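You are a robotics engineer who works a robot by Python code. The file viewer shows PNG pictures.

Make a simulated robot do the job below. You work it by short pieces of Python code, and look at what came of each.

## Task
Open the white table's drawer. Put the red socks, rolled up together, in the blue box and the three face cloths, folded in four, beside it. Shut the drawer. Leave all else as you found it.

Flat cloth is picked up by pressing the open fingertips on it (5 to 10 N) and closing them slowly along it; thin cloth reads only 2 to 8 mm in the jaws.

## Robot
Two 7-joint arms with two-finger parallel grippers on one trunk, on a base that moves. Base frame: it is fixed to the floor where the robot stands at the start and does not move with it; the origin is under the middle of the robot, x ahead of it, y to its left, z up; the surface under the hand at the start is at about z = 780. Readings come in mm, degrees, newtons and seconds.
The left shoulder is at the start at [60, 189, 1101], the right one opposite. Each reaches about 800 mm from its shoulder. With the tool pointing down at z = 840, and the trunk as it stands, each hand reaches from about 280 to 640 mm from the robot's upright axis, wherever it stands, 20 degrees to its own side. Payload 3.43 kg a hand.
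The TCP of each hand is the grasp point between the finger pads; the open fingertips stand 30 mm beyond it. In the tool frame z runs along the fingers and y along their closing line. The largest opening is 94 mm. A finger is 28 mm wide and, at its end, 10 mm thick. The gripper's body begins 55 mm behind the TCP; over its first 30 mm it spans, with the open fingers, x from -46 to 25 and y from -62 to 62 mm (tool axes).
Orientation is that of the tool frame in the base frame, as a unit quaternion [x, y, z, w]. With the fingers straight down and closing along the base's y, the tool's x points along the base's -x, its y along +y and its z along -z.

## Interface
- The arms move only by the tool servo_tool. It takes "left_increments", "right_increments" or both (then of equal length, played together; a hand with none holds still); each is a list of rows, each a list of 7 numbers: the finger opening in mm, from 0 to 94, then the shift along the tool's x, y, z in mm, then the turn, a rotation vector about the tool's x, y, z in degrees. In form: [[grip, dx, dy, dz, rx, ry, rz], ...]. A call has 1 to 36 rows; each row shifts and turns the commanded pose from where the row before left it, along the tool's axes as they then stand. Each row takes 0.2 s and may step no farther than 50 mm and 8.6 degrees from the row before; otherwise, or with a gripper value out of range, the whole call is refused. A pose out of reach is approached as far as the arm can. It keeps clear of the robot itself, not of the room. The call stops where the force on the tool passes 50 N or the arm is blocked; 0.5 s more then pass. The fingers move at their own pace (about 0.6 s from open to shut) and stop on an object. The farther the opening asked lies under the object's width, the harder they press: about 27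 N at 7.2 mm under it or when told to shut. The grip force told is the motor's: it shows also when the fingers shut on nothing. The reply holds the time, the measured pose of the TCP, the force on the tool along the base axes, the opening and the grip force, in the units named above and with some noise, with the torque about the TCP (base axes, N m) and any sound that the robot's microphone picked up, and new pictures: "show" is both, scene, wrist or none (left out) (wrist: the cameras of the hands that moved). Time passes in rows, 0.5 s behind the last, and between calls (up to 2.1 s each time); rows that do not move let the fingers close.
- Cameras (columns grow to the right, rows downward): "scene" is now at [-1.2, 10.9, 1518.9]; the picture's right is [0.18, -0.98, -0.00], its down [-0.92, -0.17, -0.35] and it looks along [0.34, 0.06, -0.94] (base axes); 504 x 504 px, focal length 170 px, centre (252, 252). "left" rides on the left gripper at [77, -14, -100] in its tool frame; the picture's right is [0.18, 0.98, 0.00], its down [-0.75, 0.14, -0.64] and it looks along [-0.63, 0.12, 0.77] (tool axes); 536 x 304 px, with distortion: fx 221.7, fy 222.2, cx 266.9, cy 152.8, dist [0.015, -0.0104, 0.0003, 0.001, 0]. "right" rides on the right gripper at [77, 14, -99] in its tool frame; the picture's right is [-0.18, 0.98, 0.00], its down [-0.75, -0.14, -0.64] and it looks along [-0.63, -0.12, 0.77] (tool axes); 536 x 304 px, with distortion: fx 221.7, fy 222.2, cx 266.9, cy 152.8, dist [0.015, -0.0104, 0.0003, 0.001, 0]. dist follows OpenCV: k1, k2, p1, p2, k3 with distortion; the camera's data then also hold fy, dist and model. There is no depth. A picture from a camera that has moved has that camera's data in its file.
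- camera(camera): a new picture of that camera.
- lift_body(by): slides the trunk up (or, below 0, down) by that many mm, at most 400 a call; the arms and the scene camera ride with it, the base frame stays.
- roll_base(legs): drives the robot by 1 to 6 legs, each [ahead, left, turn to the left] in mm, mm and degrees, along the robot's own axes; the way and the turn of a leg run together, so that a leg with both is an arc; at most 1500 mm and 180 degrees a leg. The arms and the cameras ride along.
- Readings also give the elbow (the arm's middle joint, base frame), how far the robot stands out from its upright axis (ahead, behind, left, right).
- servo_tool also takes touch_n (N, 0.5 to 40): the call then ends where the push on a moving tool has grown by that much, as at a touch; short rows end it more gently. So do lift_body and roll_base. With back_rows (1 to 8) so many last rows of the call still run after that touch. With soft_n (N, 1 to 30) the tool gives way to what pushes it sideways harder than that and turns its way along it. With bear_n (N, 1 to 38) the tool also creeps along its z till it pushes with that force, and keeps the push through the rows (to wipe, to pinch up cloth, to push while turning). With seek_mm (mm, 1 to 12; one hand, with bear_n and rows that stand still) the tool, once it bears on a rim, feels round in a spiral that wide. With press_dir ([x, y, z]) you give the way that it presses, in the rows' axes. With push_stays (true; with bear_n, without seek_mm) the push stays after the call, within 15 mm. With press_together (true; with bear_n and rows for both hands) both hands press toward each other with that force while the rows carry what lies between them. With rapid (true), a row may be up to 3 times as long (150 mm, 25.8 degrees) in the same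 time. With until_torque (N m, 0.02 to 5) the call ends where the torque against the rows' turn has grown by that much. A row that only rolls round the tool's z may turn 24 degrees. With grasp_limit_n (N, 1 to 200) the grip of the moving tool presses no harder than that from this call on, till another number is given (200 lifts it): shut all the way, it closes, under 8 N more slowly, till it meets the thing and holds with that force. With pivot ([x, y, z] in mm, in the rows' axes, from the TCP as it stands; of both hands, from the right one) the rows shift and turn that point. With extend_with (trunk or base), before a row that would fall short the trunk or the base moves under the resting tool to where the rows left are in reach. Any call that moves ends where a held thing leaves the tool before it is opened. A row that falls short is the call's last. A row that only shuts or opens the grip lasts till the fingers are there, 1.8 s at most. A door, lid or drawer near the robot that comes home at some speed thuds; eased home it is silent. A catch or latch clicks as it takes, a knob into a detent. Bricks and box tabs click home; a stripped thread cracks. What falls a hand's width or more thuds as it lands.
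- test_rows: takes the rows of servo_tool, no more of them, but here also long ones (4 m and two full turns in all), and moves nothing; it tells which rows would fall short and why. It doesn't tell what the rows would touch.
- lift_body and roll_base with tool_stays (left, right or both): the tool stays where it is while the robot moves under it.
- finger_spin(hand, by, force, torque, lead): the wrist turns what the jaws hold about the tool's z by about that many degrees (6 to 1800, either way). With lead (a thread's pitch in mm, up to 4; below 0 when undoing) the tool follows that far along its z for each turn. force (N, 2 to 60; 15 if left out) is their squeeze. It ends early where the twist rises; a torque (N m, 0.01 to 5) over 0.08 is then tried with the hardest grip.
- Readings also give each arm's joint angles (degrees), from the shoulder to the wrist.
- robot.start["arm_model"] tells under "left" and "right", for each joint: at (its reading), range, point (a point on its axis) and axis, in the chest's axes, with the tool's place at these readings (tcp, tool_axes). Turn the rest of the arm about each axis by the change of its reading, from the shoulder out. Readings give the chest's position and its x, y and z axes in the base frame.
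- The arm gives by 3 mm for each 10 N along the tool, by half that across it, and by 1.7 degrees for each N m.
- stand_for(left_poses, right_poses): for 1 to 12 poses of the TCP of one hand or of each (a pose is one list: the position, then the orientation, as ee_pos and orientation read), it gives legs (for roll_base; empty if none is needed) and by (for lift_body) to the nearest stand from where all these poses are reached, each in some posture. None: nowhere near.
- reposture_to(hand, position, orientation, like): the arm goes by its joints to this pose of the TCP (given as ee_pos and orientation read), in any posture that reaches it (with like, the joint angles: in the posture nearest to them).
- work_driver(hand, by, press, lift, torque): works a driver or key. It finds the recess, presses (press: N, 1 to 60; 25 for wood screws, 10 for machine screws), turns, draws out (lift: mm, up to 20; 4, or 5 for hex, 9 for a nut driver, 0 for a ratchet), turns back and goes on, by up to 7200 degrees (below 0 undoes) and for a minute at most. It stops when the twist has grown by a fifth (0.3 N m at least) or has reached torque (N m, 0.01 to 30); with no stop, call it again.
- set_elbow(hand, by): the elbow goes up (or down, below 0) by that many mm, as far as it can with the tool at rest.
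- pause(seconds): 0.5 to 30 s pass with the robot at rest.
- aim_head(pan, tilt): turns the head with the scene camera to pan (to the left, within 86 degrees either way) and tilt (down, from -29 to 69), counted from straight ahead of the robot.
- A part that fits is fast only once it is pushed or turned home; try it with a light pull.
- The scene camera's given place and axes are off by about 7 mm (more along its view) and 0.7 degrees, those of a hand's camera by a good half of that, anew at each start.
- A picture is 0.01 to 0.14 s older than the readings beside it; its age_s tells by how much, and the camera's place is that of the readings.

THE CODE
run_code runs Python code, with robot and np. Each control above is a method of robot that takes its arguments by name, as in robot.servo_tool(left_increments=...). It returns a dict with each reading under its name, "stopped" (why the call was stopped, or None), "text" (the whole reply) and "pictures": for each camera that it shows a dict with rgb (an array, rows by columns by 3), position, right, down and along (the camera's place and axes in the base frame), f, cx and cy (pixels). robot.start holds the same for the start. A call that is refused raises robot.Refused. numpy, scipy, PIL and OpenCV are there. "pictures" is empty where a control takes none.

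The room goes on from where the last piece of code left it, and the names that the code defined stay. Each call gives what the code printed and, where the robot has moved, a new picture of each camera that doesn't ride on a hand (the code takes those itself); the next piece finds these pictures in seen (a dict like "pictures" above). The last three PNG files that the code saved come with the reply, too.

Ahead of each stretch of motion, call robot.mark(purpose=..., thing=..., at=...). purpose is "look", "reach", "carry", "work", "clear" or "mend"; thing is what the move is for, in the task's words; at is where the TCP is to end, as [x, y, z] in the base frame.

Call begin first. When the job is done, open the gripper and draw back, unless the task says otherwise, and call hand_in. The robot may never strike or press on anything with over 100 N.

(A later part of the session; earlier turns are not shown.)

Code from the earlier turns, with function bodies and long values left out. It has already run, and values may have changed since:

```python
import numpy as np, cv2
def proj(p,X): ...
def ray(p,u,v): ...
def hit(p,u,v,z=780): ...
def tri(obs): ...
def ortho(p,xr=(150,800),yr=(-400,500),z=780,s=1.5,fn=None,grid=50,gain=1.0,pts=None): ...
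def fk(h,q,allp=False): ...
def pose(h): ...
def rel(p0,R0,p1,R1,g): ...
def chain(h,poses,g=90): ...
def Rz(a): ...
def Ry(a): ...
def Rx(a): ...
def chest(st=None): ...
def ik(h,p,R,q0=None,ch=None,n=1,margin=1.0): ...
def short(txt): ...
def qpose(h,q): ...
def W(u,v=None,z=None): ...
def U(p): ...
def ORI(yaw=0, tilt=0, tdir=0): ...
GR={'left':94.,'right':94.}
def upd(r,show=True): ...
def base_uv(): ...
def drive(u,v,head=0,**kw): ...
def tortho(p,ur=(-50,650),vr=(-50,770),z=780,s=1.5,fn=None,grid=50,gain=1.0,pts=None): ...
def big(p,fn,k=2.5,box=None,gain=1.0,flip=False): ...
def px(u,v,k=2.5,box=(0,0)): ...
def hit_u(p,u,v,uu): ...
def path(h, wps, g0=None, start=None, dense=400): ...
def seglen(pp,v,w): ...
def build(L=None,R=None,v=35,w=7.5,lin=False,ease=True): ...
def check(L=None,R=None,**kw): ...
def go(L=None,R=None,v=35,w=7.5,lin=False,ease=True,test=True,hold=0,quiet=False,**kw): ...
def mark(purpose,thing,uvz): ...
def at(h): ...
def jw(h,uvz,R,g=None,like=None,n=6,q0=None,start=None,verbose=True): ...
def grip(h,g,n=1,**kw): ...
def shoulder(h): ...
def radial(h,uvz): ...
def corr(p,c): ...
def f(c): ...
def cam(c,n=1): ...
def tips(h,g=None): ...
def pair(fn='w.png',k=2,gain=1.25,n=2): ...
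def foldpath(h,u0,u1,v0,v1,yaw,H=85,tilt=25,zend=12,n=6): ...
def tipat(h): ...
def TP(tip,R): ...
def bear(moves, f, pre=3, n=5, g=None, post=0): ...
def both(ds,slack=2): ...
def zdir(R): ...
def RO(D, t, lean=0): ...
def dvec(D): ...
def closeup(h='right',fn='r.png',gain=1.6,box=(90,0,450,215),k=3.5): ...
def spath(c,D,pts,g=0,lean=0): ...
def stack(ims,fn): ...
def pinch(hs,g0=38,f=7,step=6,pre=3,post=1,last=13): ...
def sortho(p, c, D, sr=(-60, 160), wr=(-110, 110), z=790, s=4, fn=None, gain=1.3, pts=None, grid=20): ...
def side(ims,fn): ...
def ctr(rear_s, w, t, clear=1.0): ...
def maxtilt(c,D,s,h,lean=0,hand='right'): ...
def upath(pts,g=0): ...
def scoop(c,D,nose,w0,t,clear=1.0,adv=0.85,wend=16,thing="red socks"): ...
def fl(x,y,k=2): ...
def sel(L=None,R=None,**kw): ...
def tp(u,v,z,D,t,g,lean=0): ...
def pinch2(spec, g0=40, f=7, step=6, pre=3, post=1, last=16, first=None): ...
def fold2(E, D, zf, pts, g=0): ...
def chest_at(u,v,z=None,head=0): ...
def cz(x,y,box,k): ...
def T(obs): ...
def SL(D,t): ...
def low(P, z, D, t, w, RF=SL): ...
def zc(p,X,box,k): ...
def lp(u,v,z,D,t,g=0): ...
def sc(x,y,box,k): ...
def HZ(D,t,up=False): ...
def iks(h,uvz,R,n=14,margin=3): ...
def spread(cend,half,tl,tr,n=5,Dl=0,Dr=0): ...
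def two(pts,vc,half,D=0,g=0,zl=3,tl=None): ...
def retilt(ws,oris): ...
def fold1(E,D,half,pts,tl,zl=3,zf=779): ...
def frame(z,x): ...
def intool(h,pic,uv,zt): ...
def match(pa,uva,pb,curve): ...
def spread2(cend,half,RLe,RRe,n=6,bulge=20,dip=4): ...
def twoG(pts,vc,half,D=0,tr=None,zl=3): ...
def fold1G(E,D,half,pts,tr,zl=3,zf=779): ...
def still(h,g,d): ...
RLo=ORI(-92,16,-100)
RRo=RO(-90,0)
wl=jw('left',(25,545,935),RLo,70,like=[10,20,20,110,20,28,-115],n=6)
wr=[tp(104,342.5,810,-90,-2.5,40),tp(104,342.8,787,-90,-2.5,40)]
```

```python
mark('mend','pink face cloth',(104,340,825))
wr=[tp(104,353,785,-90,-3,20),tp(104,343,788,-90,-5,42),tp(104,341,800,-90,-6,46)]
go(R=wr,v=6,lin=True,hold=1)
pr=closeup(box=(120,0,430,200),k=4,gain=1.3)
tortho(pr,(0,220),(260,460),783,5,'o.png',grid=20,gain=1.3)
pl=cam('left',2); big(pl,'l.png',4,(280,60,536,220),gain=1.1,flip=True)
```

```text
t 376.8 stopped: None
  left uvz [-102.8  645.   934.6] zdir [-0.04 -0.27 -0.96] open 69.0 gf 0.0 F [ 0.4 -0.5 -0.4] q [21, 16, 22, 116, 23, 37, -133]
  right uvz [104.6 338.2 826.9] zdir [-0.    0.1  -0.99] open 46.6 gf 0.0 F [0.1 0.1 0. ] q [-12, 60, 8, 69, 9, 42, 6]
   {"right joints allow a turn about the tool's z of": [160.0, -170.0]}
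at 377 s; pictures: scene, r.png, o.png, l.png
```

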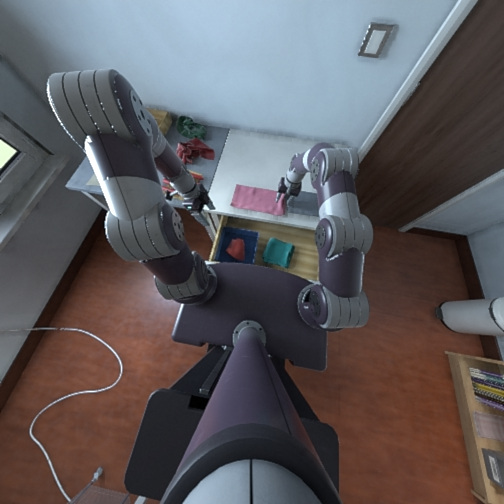

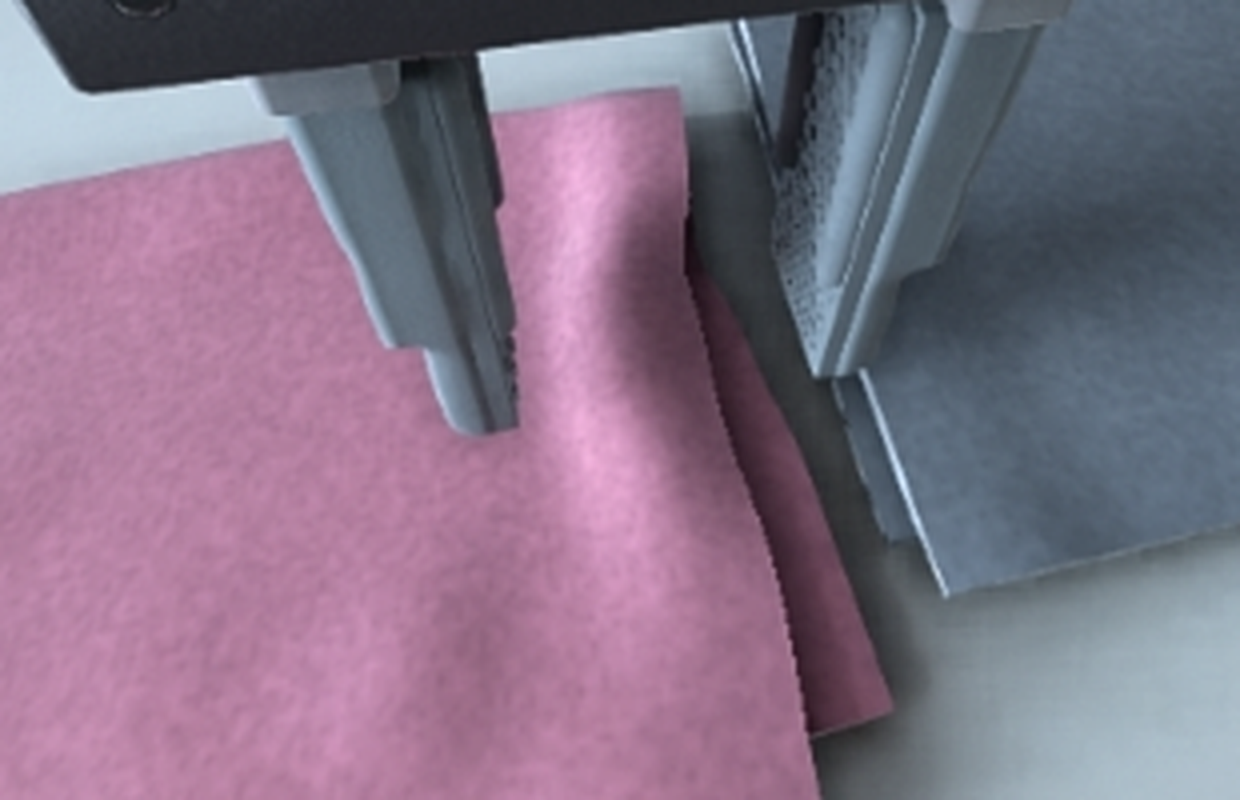

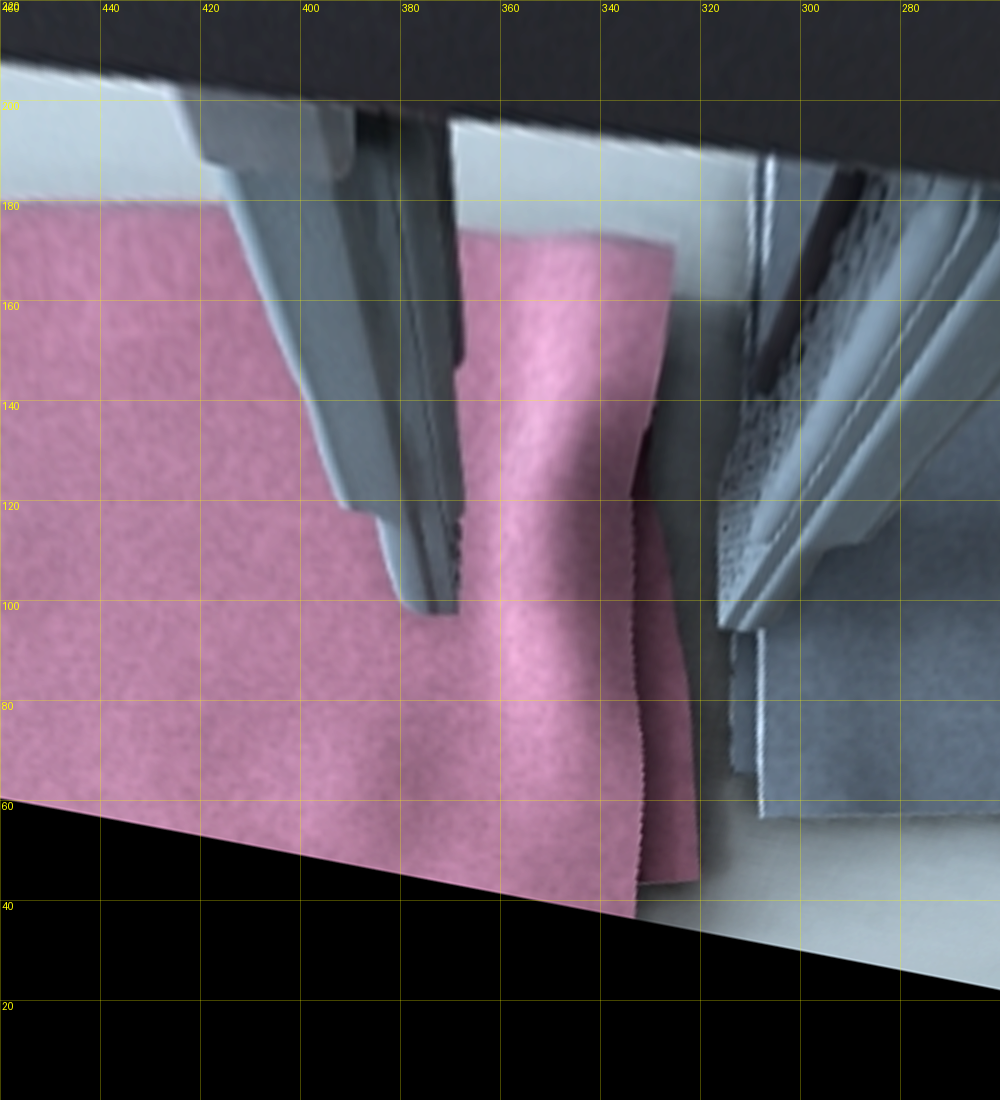

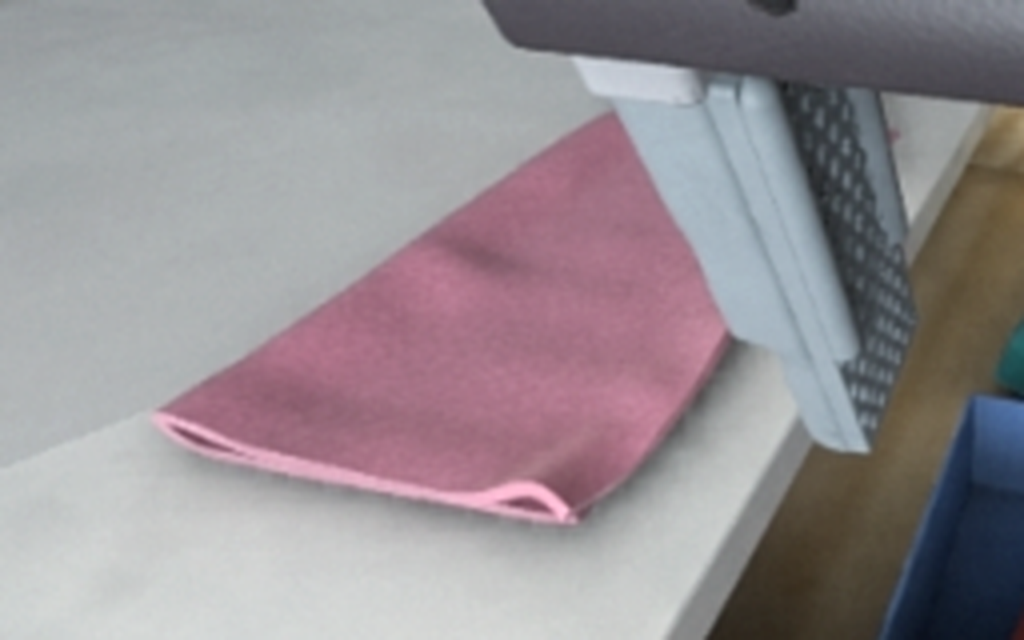

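```python
def endpose(P,D,w,t,z):
    # P: inner finger's inner corner (u,v); D: direction from the outer finger to the inner; tool keeps its camera toward the robot
    sg=1 if np.sin(np.radians(D))<0 else -1
    R=RO(D if sg>0 else D-180,sg*t); a=np.radians(t)
    c=np.r_[np.array(P,float)-dvec(D)[:2]*w/2*np.cos(a), z-w/2*np.sin(a)]
    return TP(c,R),R
def pinch3(P,D,w0,z,dh=3.1,f=8,pre=4):
    ws=list(np.linspace(w0,16,int(round((w0-16)/5.5))+1)); tt=[np.degrees(np.arcsin(dh/w)) for w in ws]
    rows=[[float(w0),0,0,0,0,0,0]]*pre; pa,Ra=endpose(P,D,ws[0],tt[0],z)
    for w,t,g in list(zip(ws,tt,ws))[1:]+[(11,tt[-1],0)]:
        pb,Rb=endpose(P,D,w,t,z); rows.append([float(c) for c in rel(W(pa),Ra,W(pb),Rb,g)]); pa,Ra=pb,Rb
    rows+=[[0,0,0,0,0,0,0]]; GR['right']=0
    return upd(robot.servo_tool(right_increments=rows,bear_n=f))
w0=43; P=(100,331.3+w0); t0=np.degrees(np.arcsin(3.1/w0))
c_,R_=endpose(P,90,w0,t0,788.5)
go(R=[(c_+[0,0,5],R_,w0),(c_,R_,w0)],v=8,quiet=True); print(np.round(tips('right'),1))
pr=closeup(box=(170,50,380,170),k=6,gain=1.4)
```

```text
[[113.7 331.1 785.3]
 [113.8 374.5 788.6]
 [ 85.7 331.2 785.4]
 [ 85.8 374.6 788.7]]
at 378 s; pictures: scene, r.png
```

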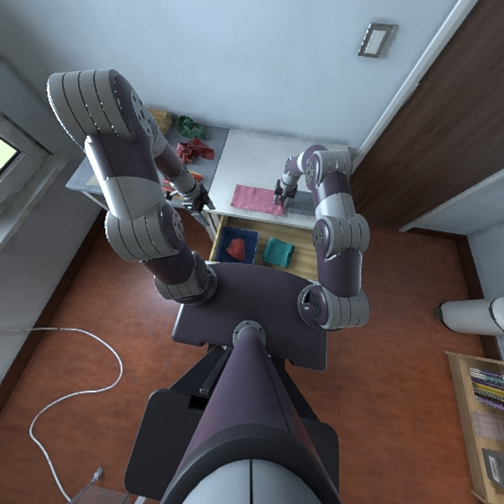

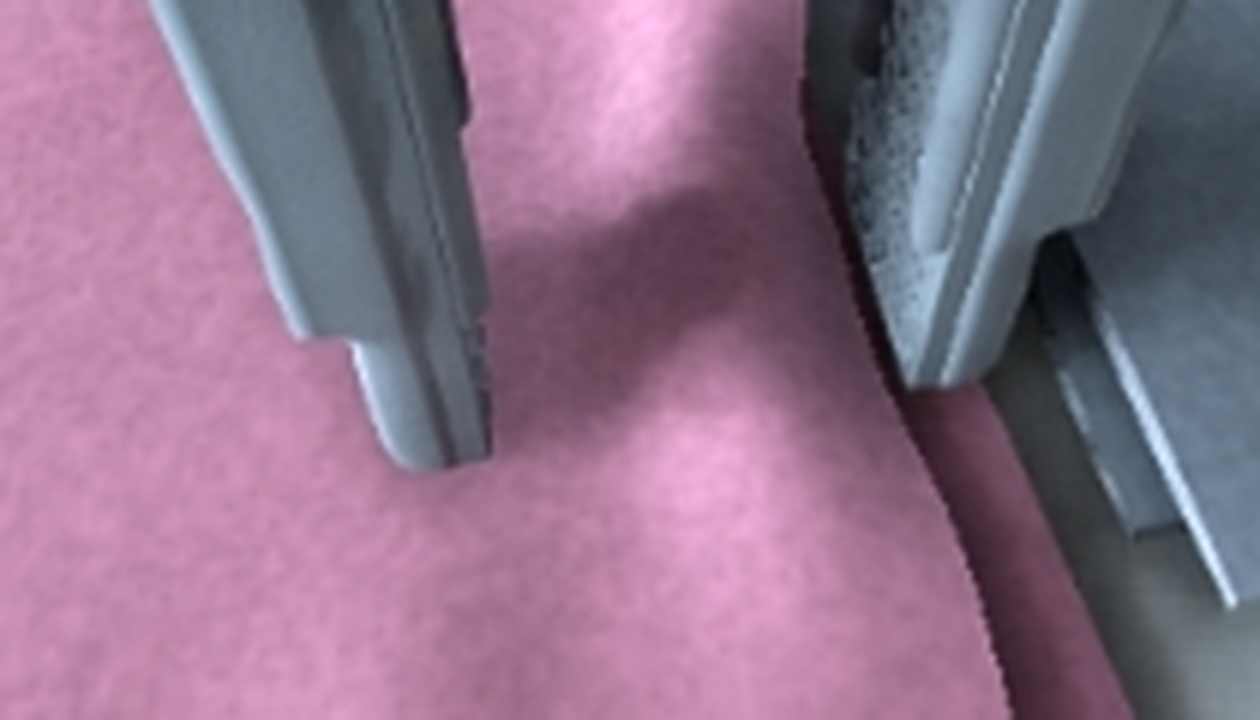

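```python
pinch3(P,90,w0,788.5)
pr=closeup(box=(120,20,430,220),k=4,gain=1.3)
print(np.round(tips('right'),1))
```

```text
t 380.6 stopped: None
  left uvz [-103.1  644.8  934.7] zdir [-0.04 -0.27 -0.96] open 69.0 gf 0.0 F [ 0.1 -0.6 -0.4] q [21, 16, 22, 116, 23, 37, -133]
  right uvz [ 99.8 363.8 811.3] zdir [ 0.    0.19 -0.98] open 8.8 gf 27.2 F [-0.7 -1.8  6.8] q [-14, 61, 10, 68, 17, 39, 1]
   {"right joints allow a turn about the tool's z of": [170.0, -170.0]}
[[113.8 365.1 781. ]
 [113.8 373.8 782.7]
 [ 85.8 365.2 781. ]
 [ 85.8 373.8 782.7]]
at 381 s; pictures: scene, r.png
```

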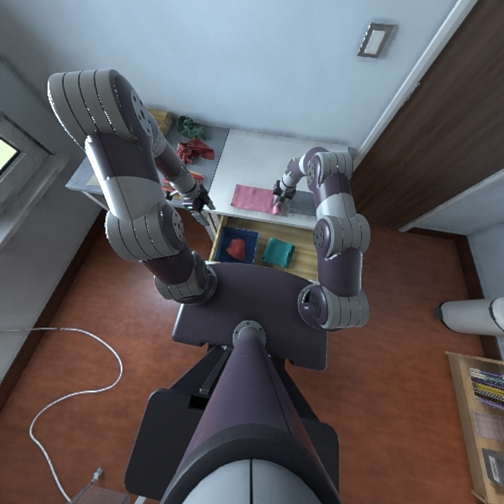

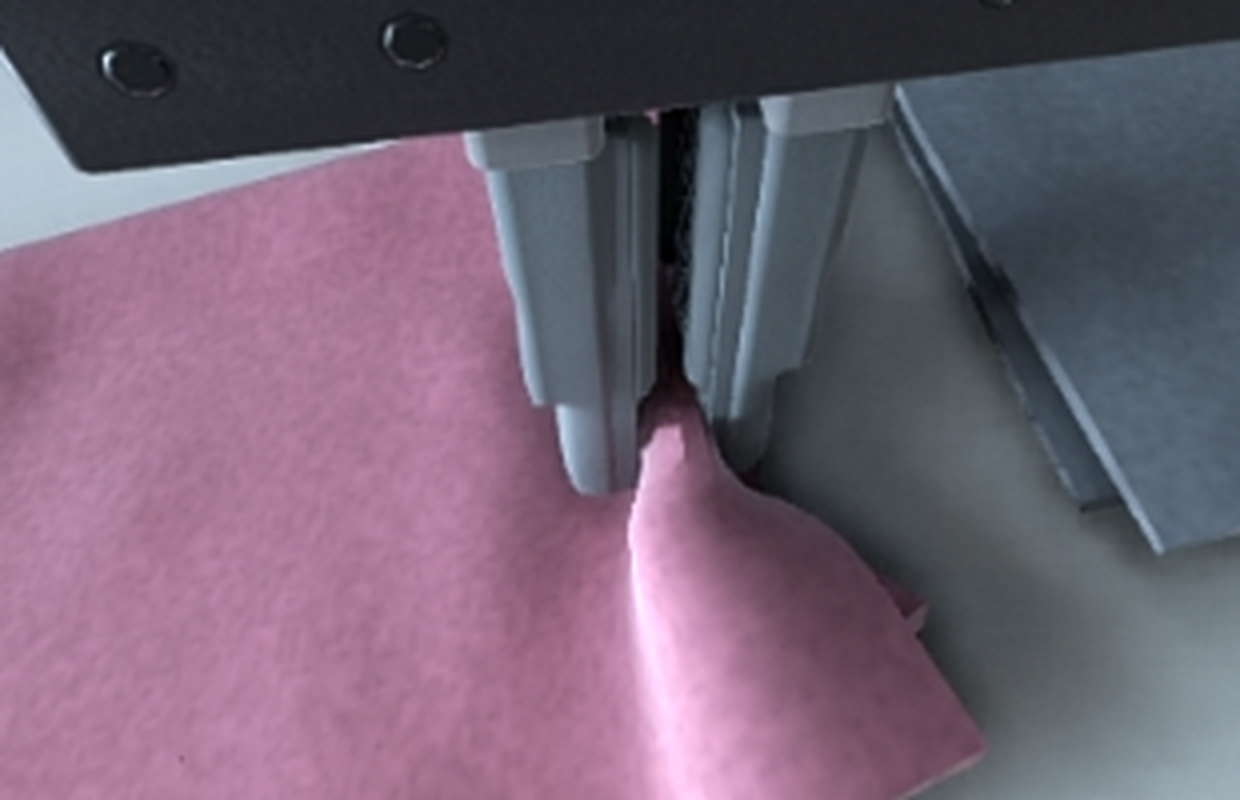

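```python
wr=[tp(100,372,800,-90,-9,0),tp(99,382,835,-90,-5,0)]
mark('carry','pink face cloth',wr[-1][0]); go(R=wr,v=14)
pr=cam('right',2); big(pr,'r.png',2.5,gain=1.3,flip=True)
ps=cam('scene',3); big(ps,'s.png',11,(225,160,325,230),gain=1.1)
```

```text
t 382.2 stopped: None
  left uvz [-102.7  645.   934.6] zdir [-0.04 -0.27 -0.96] open 69.0 gf 0.1 F [ 0.1 -0.4 -0.6] q [21, 16, 22, 116, 23, 37, -133]
  right uvz [ 98.7 379.9 862.5] zdir [ 0.   0.1 -1. ] open 8.2 gf 26.8 F [ 0.1 -0.2 -0.6] q [-17, 56, 8, 69, 7, 45, 12]
   {"right joints allow a turn about the tool's z of": [160.0, -180.0]}
at 382 s; pictures: scene, r.png, s.png
```

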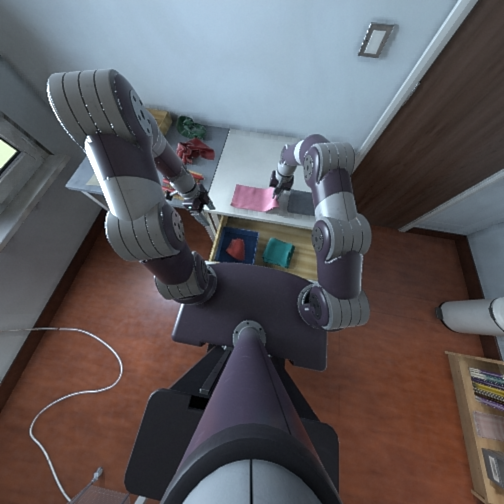

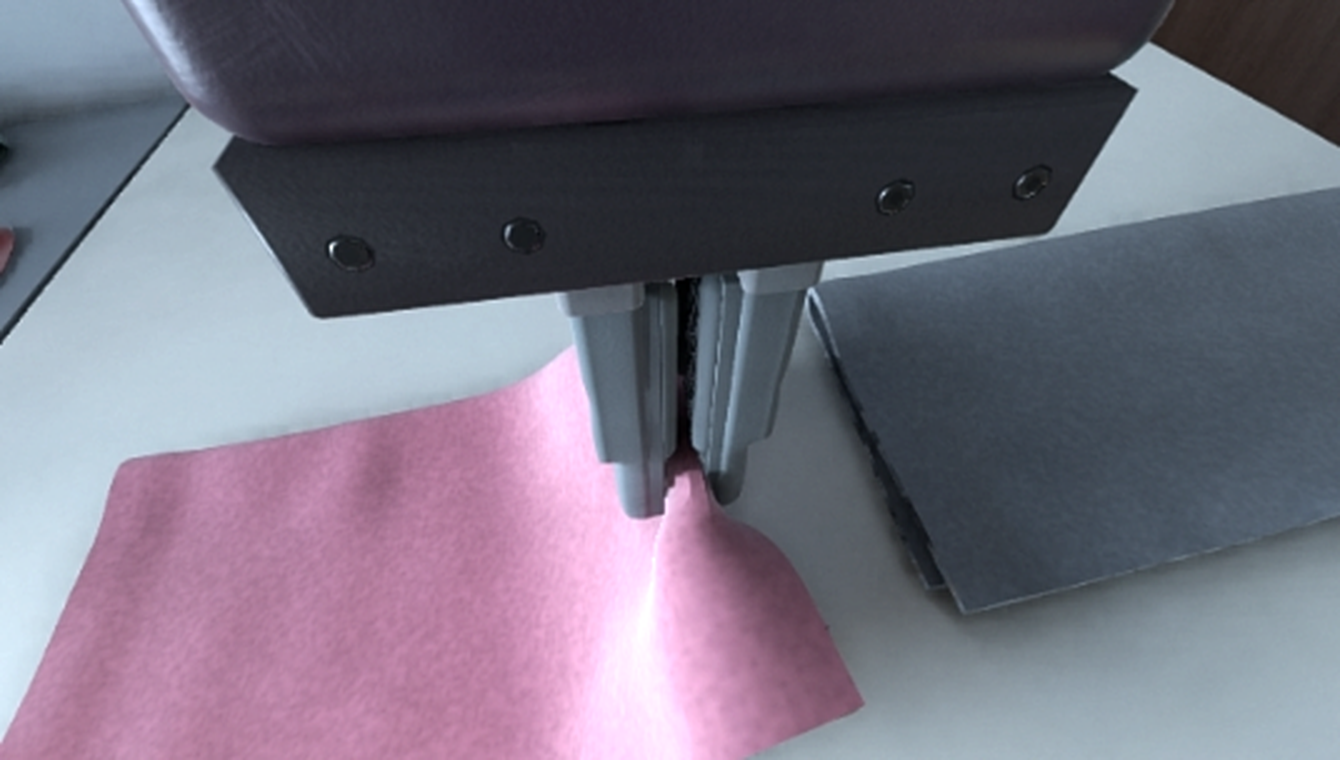

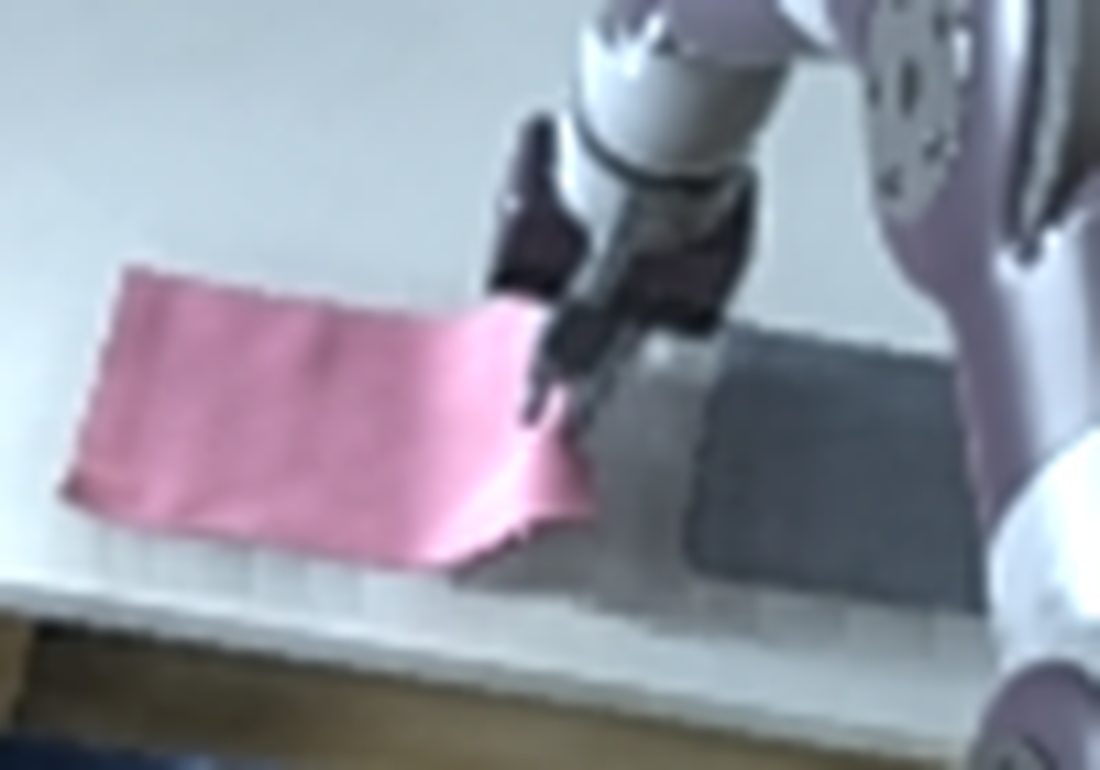

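```python
wr=[tp(92,415,885,-90,-2,0),tp(60,455,945,-92,0,0),tp(-15,460,1000,-96,0,0),tp(-85,415,1005,-101,0,0),tp(-106,380,965,-104,0,0),tp(-106,376,928,-104,0,0)]
if sel(R=wr,v=26):
    mark('carry','pink face cloth',wr[-1][0]); go(R=wr,v=26,hold=2)
    pl,pr=pair(n=1,gain=1.2)
    ps=cam('scene',1); big(ps,'s.png',8,(210,170,340,280),gain=1.2)
```

```text
17 rows: right hand would fall short: row 5 (row 5: joint 3, 6 at its end (1 is at the shoulder); short by 29.0 mm and 1.0 degrees; another posture of the arm reaches the last pose; with extend_with the robot looks for a place from which the rows are in reach)
at 382 s; pictures: scene
```

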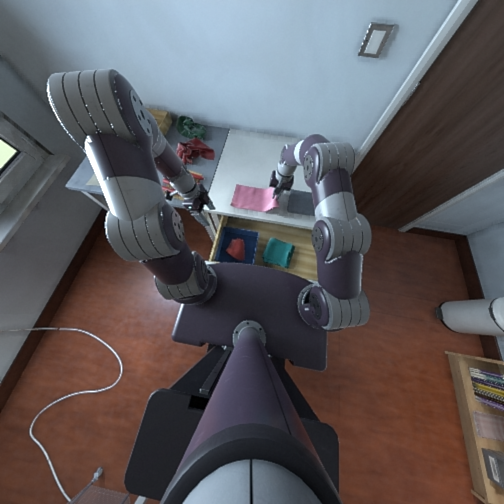

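```python
wr=[tp(88,415,885,-90,-9,0),tp(48,448,945,-92,-13,0),tp(-22,450,1000,-96,-13,0),tp(-85,412,1003,-101,-7,0),tp(-106,380,965,-104,-2,0),tp(-106,376,928,-104,0,0)]
if sel(R=wr,v=26):
    mark('carry','pink face cloth',wr[-1][0]); go(R=wr,v=26,hold=2)
    pl,pr=pair(n=1,gain=1.2)
    ps=cam('scene',1); big(ps,'s.png',8,(210,170,340,280),gain=1.2)
```

```text
17 rows: every row is in reach
t 386.2 stopped: None
  left uvz [-102.9  645.1  934.6] zdir [-0.04 -0.27 -0.96] open 69.0 gf 0.2 F [-0.2 -0.7 -0.5] q [21, 16, 22, 116, 23, 37, -133]
  right uvz [-105.9  376.   957.9] zdir [-0.  0. -1.] open 7.8 gf 25.5 F [ 0.   0.  -0.2] q [-31, 14, 18, 114, 0, 33, 45]
   {"right joints allow a turn about the tool's z of": [120.0, -210.0]}
at 387 s; pictures: scene, w.png, s.png
```

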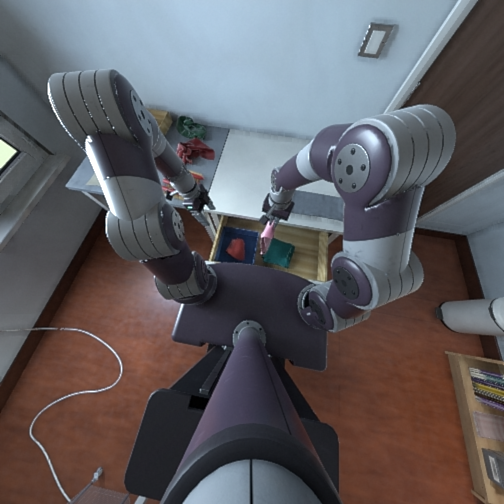

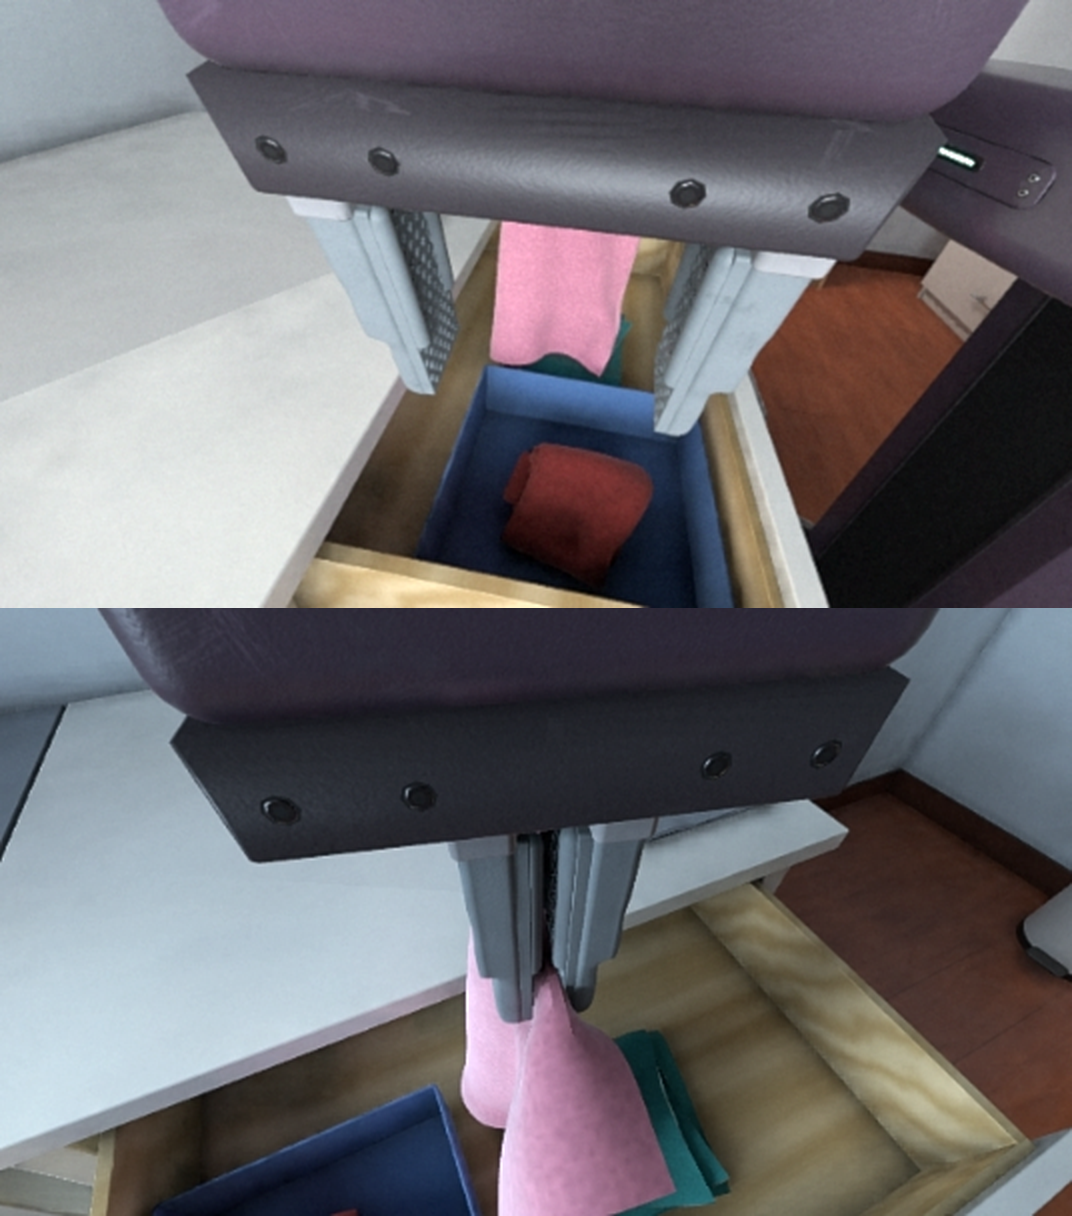

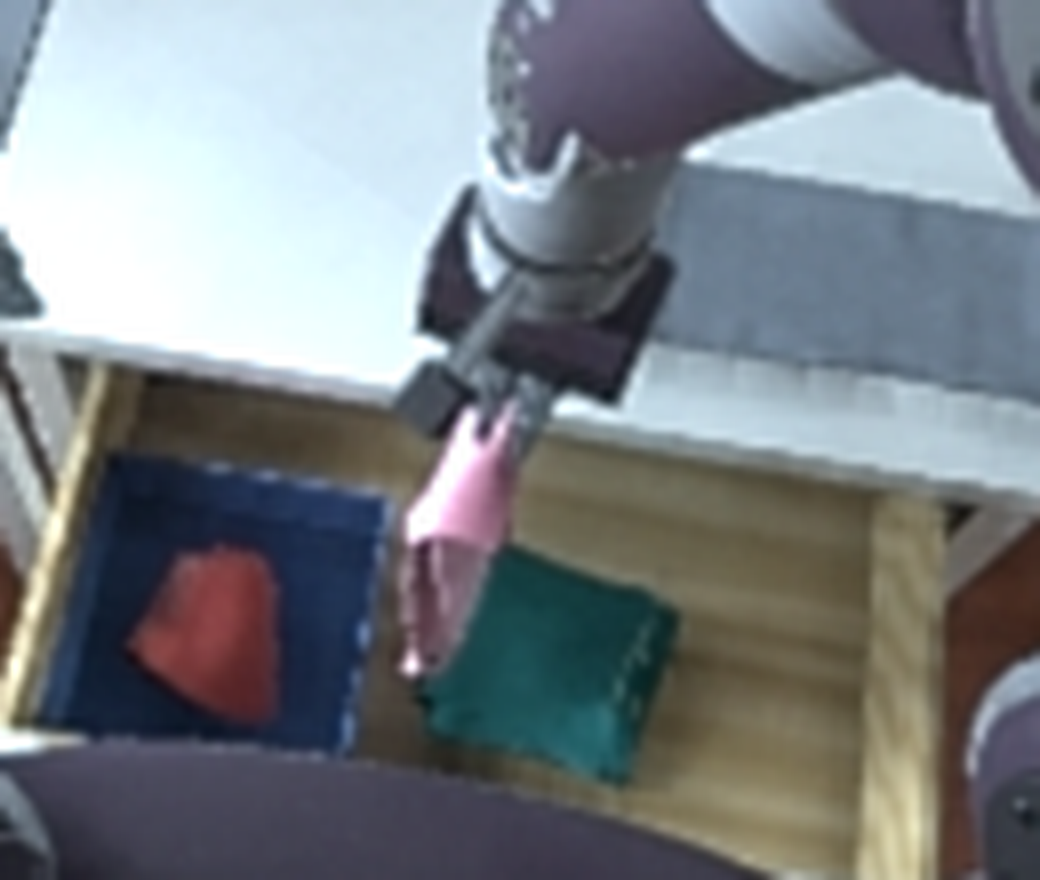

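```python
bs=(210,170,340,280)
print('near',T([(pl,*fl(600,375)),(ps,*sc(408,674,bs,8))]))
print('far',T([(pl,*fl(493,360)),(pr,*fl(472,508))]))
print('mid',np.round(U(hit(pl,*fl(552,352),695))))
print('teal',[np.round(U(hit(ps,*sc(*q,bs,8),z))).tolist() for q,z in (((510,545),665),((680,610),650),((625,783),650),((420,705),660))])
```

```text
near (array([-153.1,  404.8,  692.6]), [[0.3, 0.2], [-0.1, 0.1]])
far (array([-54.7, 414.1, 691.8]), [[-5.6, -2.6], [2.3, 8.5]])
mid [-101.  385.  695.]
teal [[-36.0, 351.0, 665.0], [-56.0, 228.0, 650.0], [-186.0, 252.0, 650.0], [-161.0, 393.0, 660.0]]
at 387 s; pictures: none, as the robot has not moved
```

```python
wr=[tp(-110,360,912,-112,-3,0),tp(-113,343,895,-112,-6,0),tp(-120,308,860,-108,-8,0),tp(-127,268,820,-104,-7,0),tp(-133,236,785,-102,-3,0)]
if sel(R=wr,v=18):
    mark('work','pink face cloth',wr[-1][0]); go(R=wr,v=18)
    pl,pr=pair(n=2,gain=1.2)
    ps=cam('scene',3); big(ps,'s.png',8,(210,170,340,280),gain=1.2)
    tortho(pr,(-240,20),(180,460),668,4,'o.png',grid=20,gain=1.3)
```

```text
13 rows: every row is in reach
t 390.5 stopped: None
  left uvz [-103.   644.7  934.7] zdir [-0.04 -0.27 -0.96] open 69.0 gf 0.2 F [-0.  -0.5 -0.1] q [21, 16, 22, 116, 23, 37, -133]
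  right uvz [-133.3  234.4  815.7] zdir [ 0.01  0.05 -1.  ] open 7.8 gf 25.0 F [ 0.2  0.4 -0.4] q [-4, 13, 54, 108, 32, 5, -16]
   {"right joints allow a turn about the tool's z of": [320.0, -180.0]}
at 391 s; pictures: scene, w.png, s.png, o.png
```

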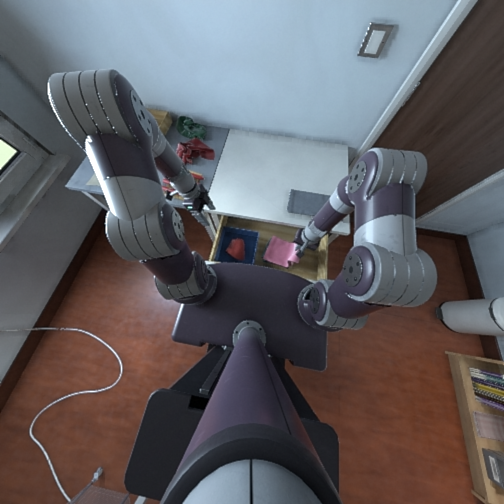

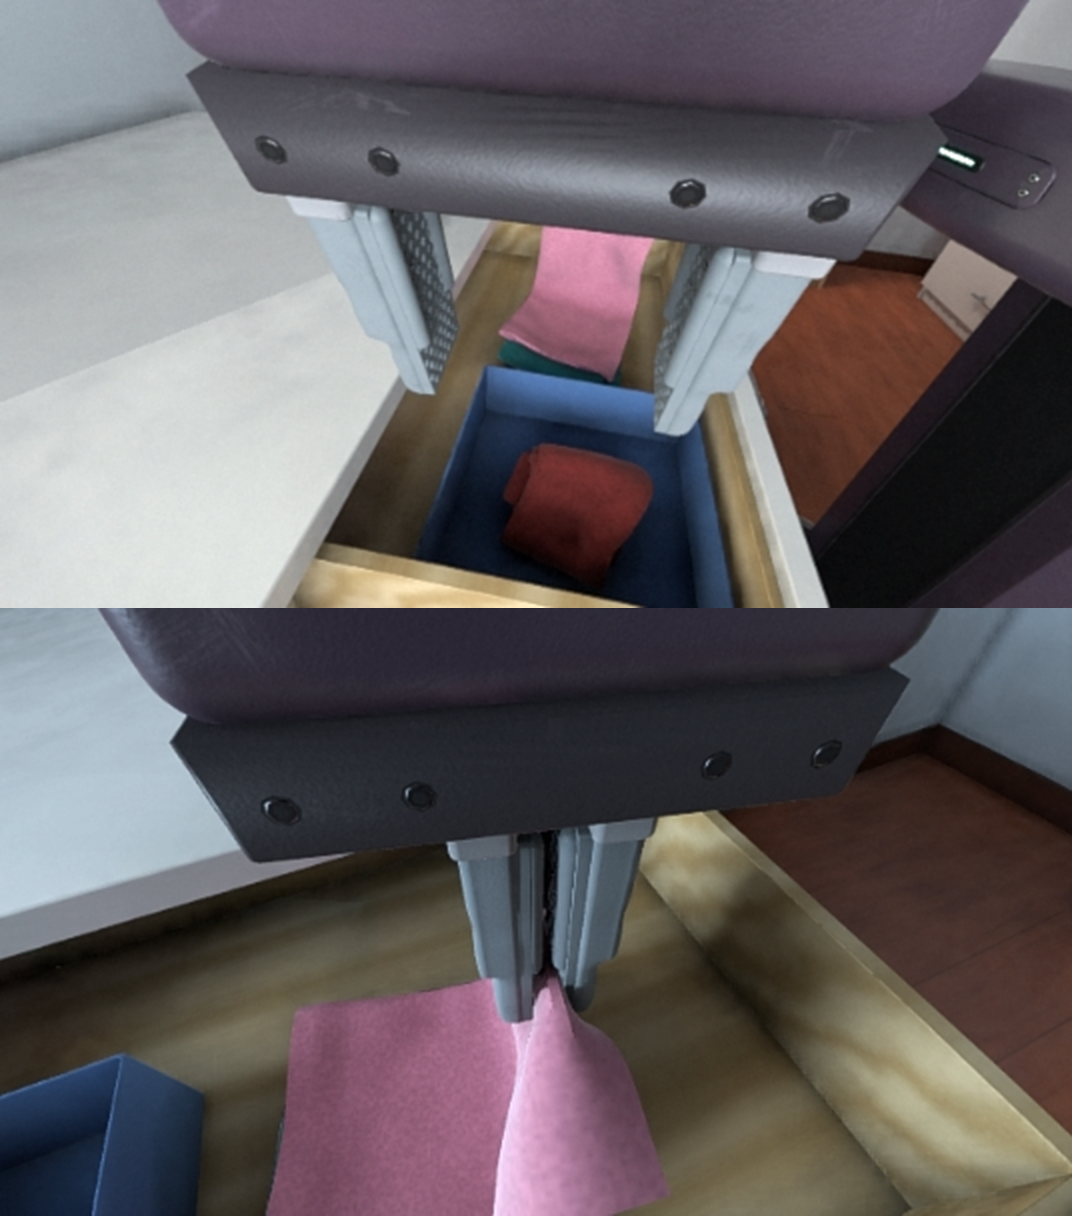

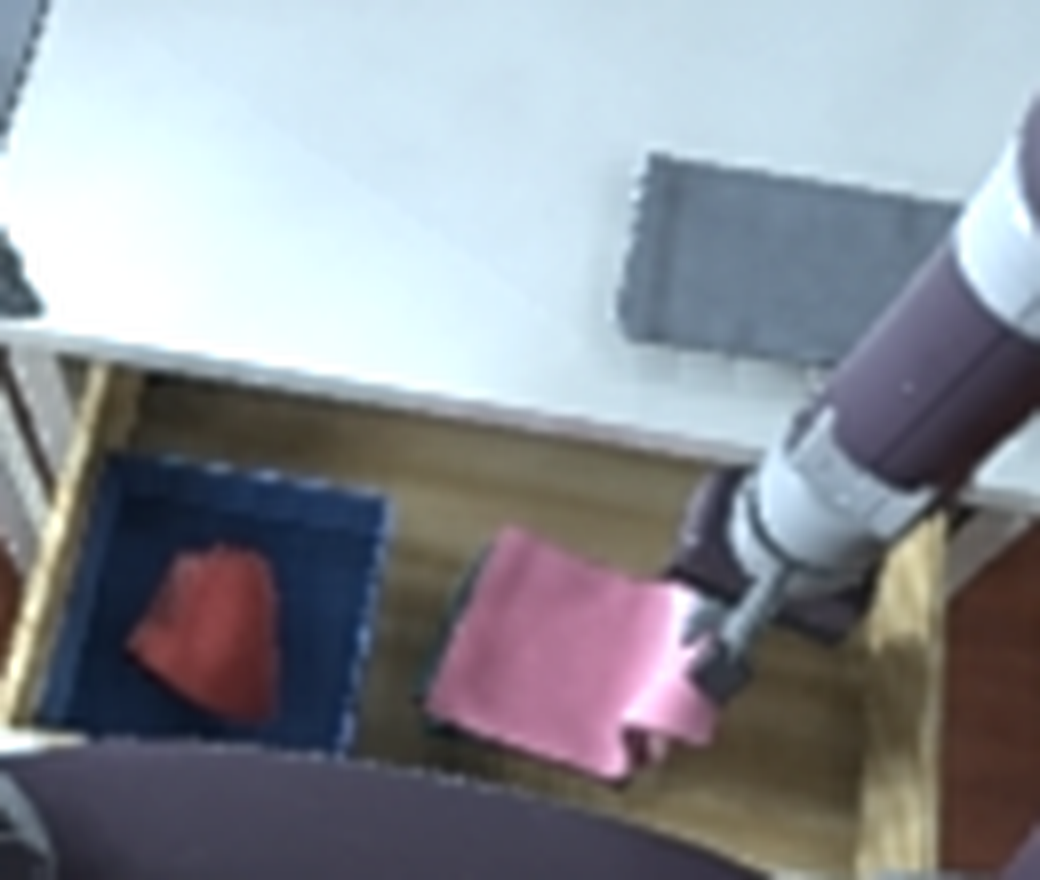

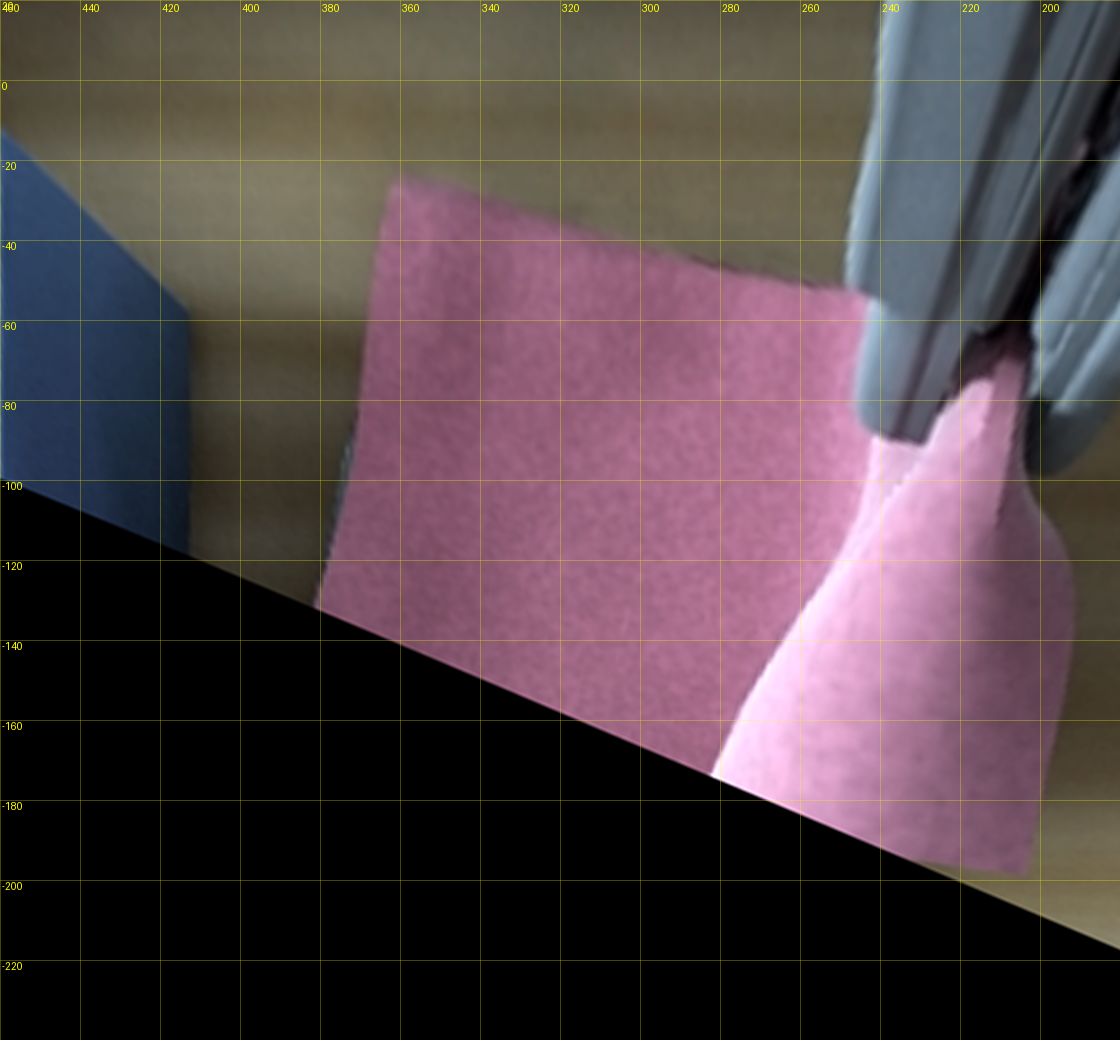

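```python
Fc,e=T([(pl,*fl(499,333)),(pr,*fl(297,402)),(ps,*sc(510,527,bs,8))]); print('far',Fc,e)
Nc,e=T([(pl,*fl(614,378)),(ps,*sc(427,708,bs,8))]); print('near',Nc,e)
print(T([(pl,*fl(499,333)),(pr,*fl(297,402))]))
print('near side',np.round(U(hit(ps,*sc(615,780,bs,8),662))),'far side',np.round(U(hit(ps,*sc(640,581,bs,8),665))))
```

```text
far [-35.3 354.5 684.5] [[0.3, 0.2], [-0.1, 1.6], [-0.2, 0.5]]
near [-169.5  389.   678.1] [[0.6, 0.5], [-0.2, 0.3]]
(array([-36.5, 354.9, 684. ]), [[-0.1, -0.1], [0.0, 0.4]])
near side [-189.  260.  662.] far side [-47. 260. 665.]
at 391 s; pictures: none, as the robot has not moved
```

```python
def fold2m(E,D,zf,pts,g=0):
    # as fold2, but folding toward +v with the camera still toward the robot
    return [tp(*(np.array(E[:2])-dvec(D)[:2]*q[0]),zf+q[1],D-180,-q[2],q[3] if len(q)>3 else g) for q in pts]
E=(-109,373); D=79; ZF=672
wr=fold2m(E,D,ZF,[(125,98,-4),(92,80,-13),(57,54,-21),(36,32,-25),(31,22,-25)])
if sel(R=wr,v=18):
    mark('work','pink face cloth',wr[-1][0]); go(R=wr,v=18)
    pl,pr=pair(n=2,gain=1.2)
    ps=cam('scene',3); big(ps,'s.png',8,(210,170,340,280),gain=1.2)
```

```text
10 rows: every row is in reach
t 393.3 stopped: None
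  left uvz [-102.8  645.3  934.5] zdir [-0.04 -0.27 -0.96] open 69.0 gf 0.1 F [-0.  -0.4 -0.4] q [21, 16, 22, 116, 23, 37, -133]
  right uvz [-112.3  354.5  721.1] zdir [-0.08 -0.41 -0.91] open 7.1 gf 24.4 F [0.5 0.3 0.5] q [-38, 78, -13, 110, 146, -29, -98]
   {"right joints allow a turn about the tool's z of": [270.0, -70.0]}
at 393 s; pictures: scene, w.png, s.png
```

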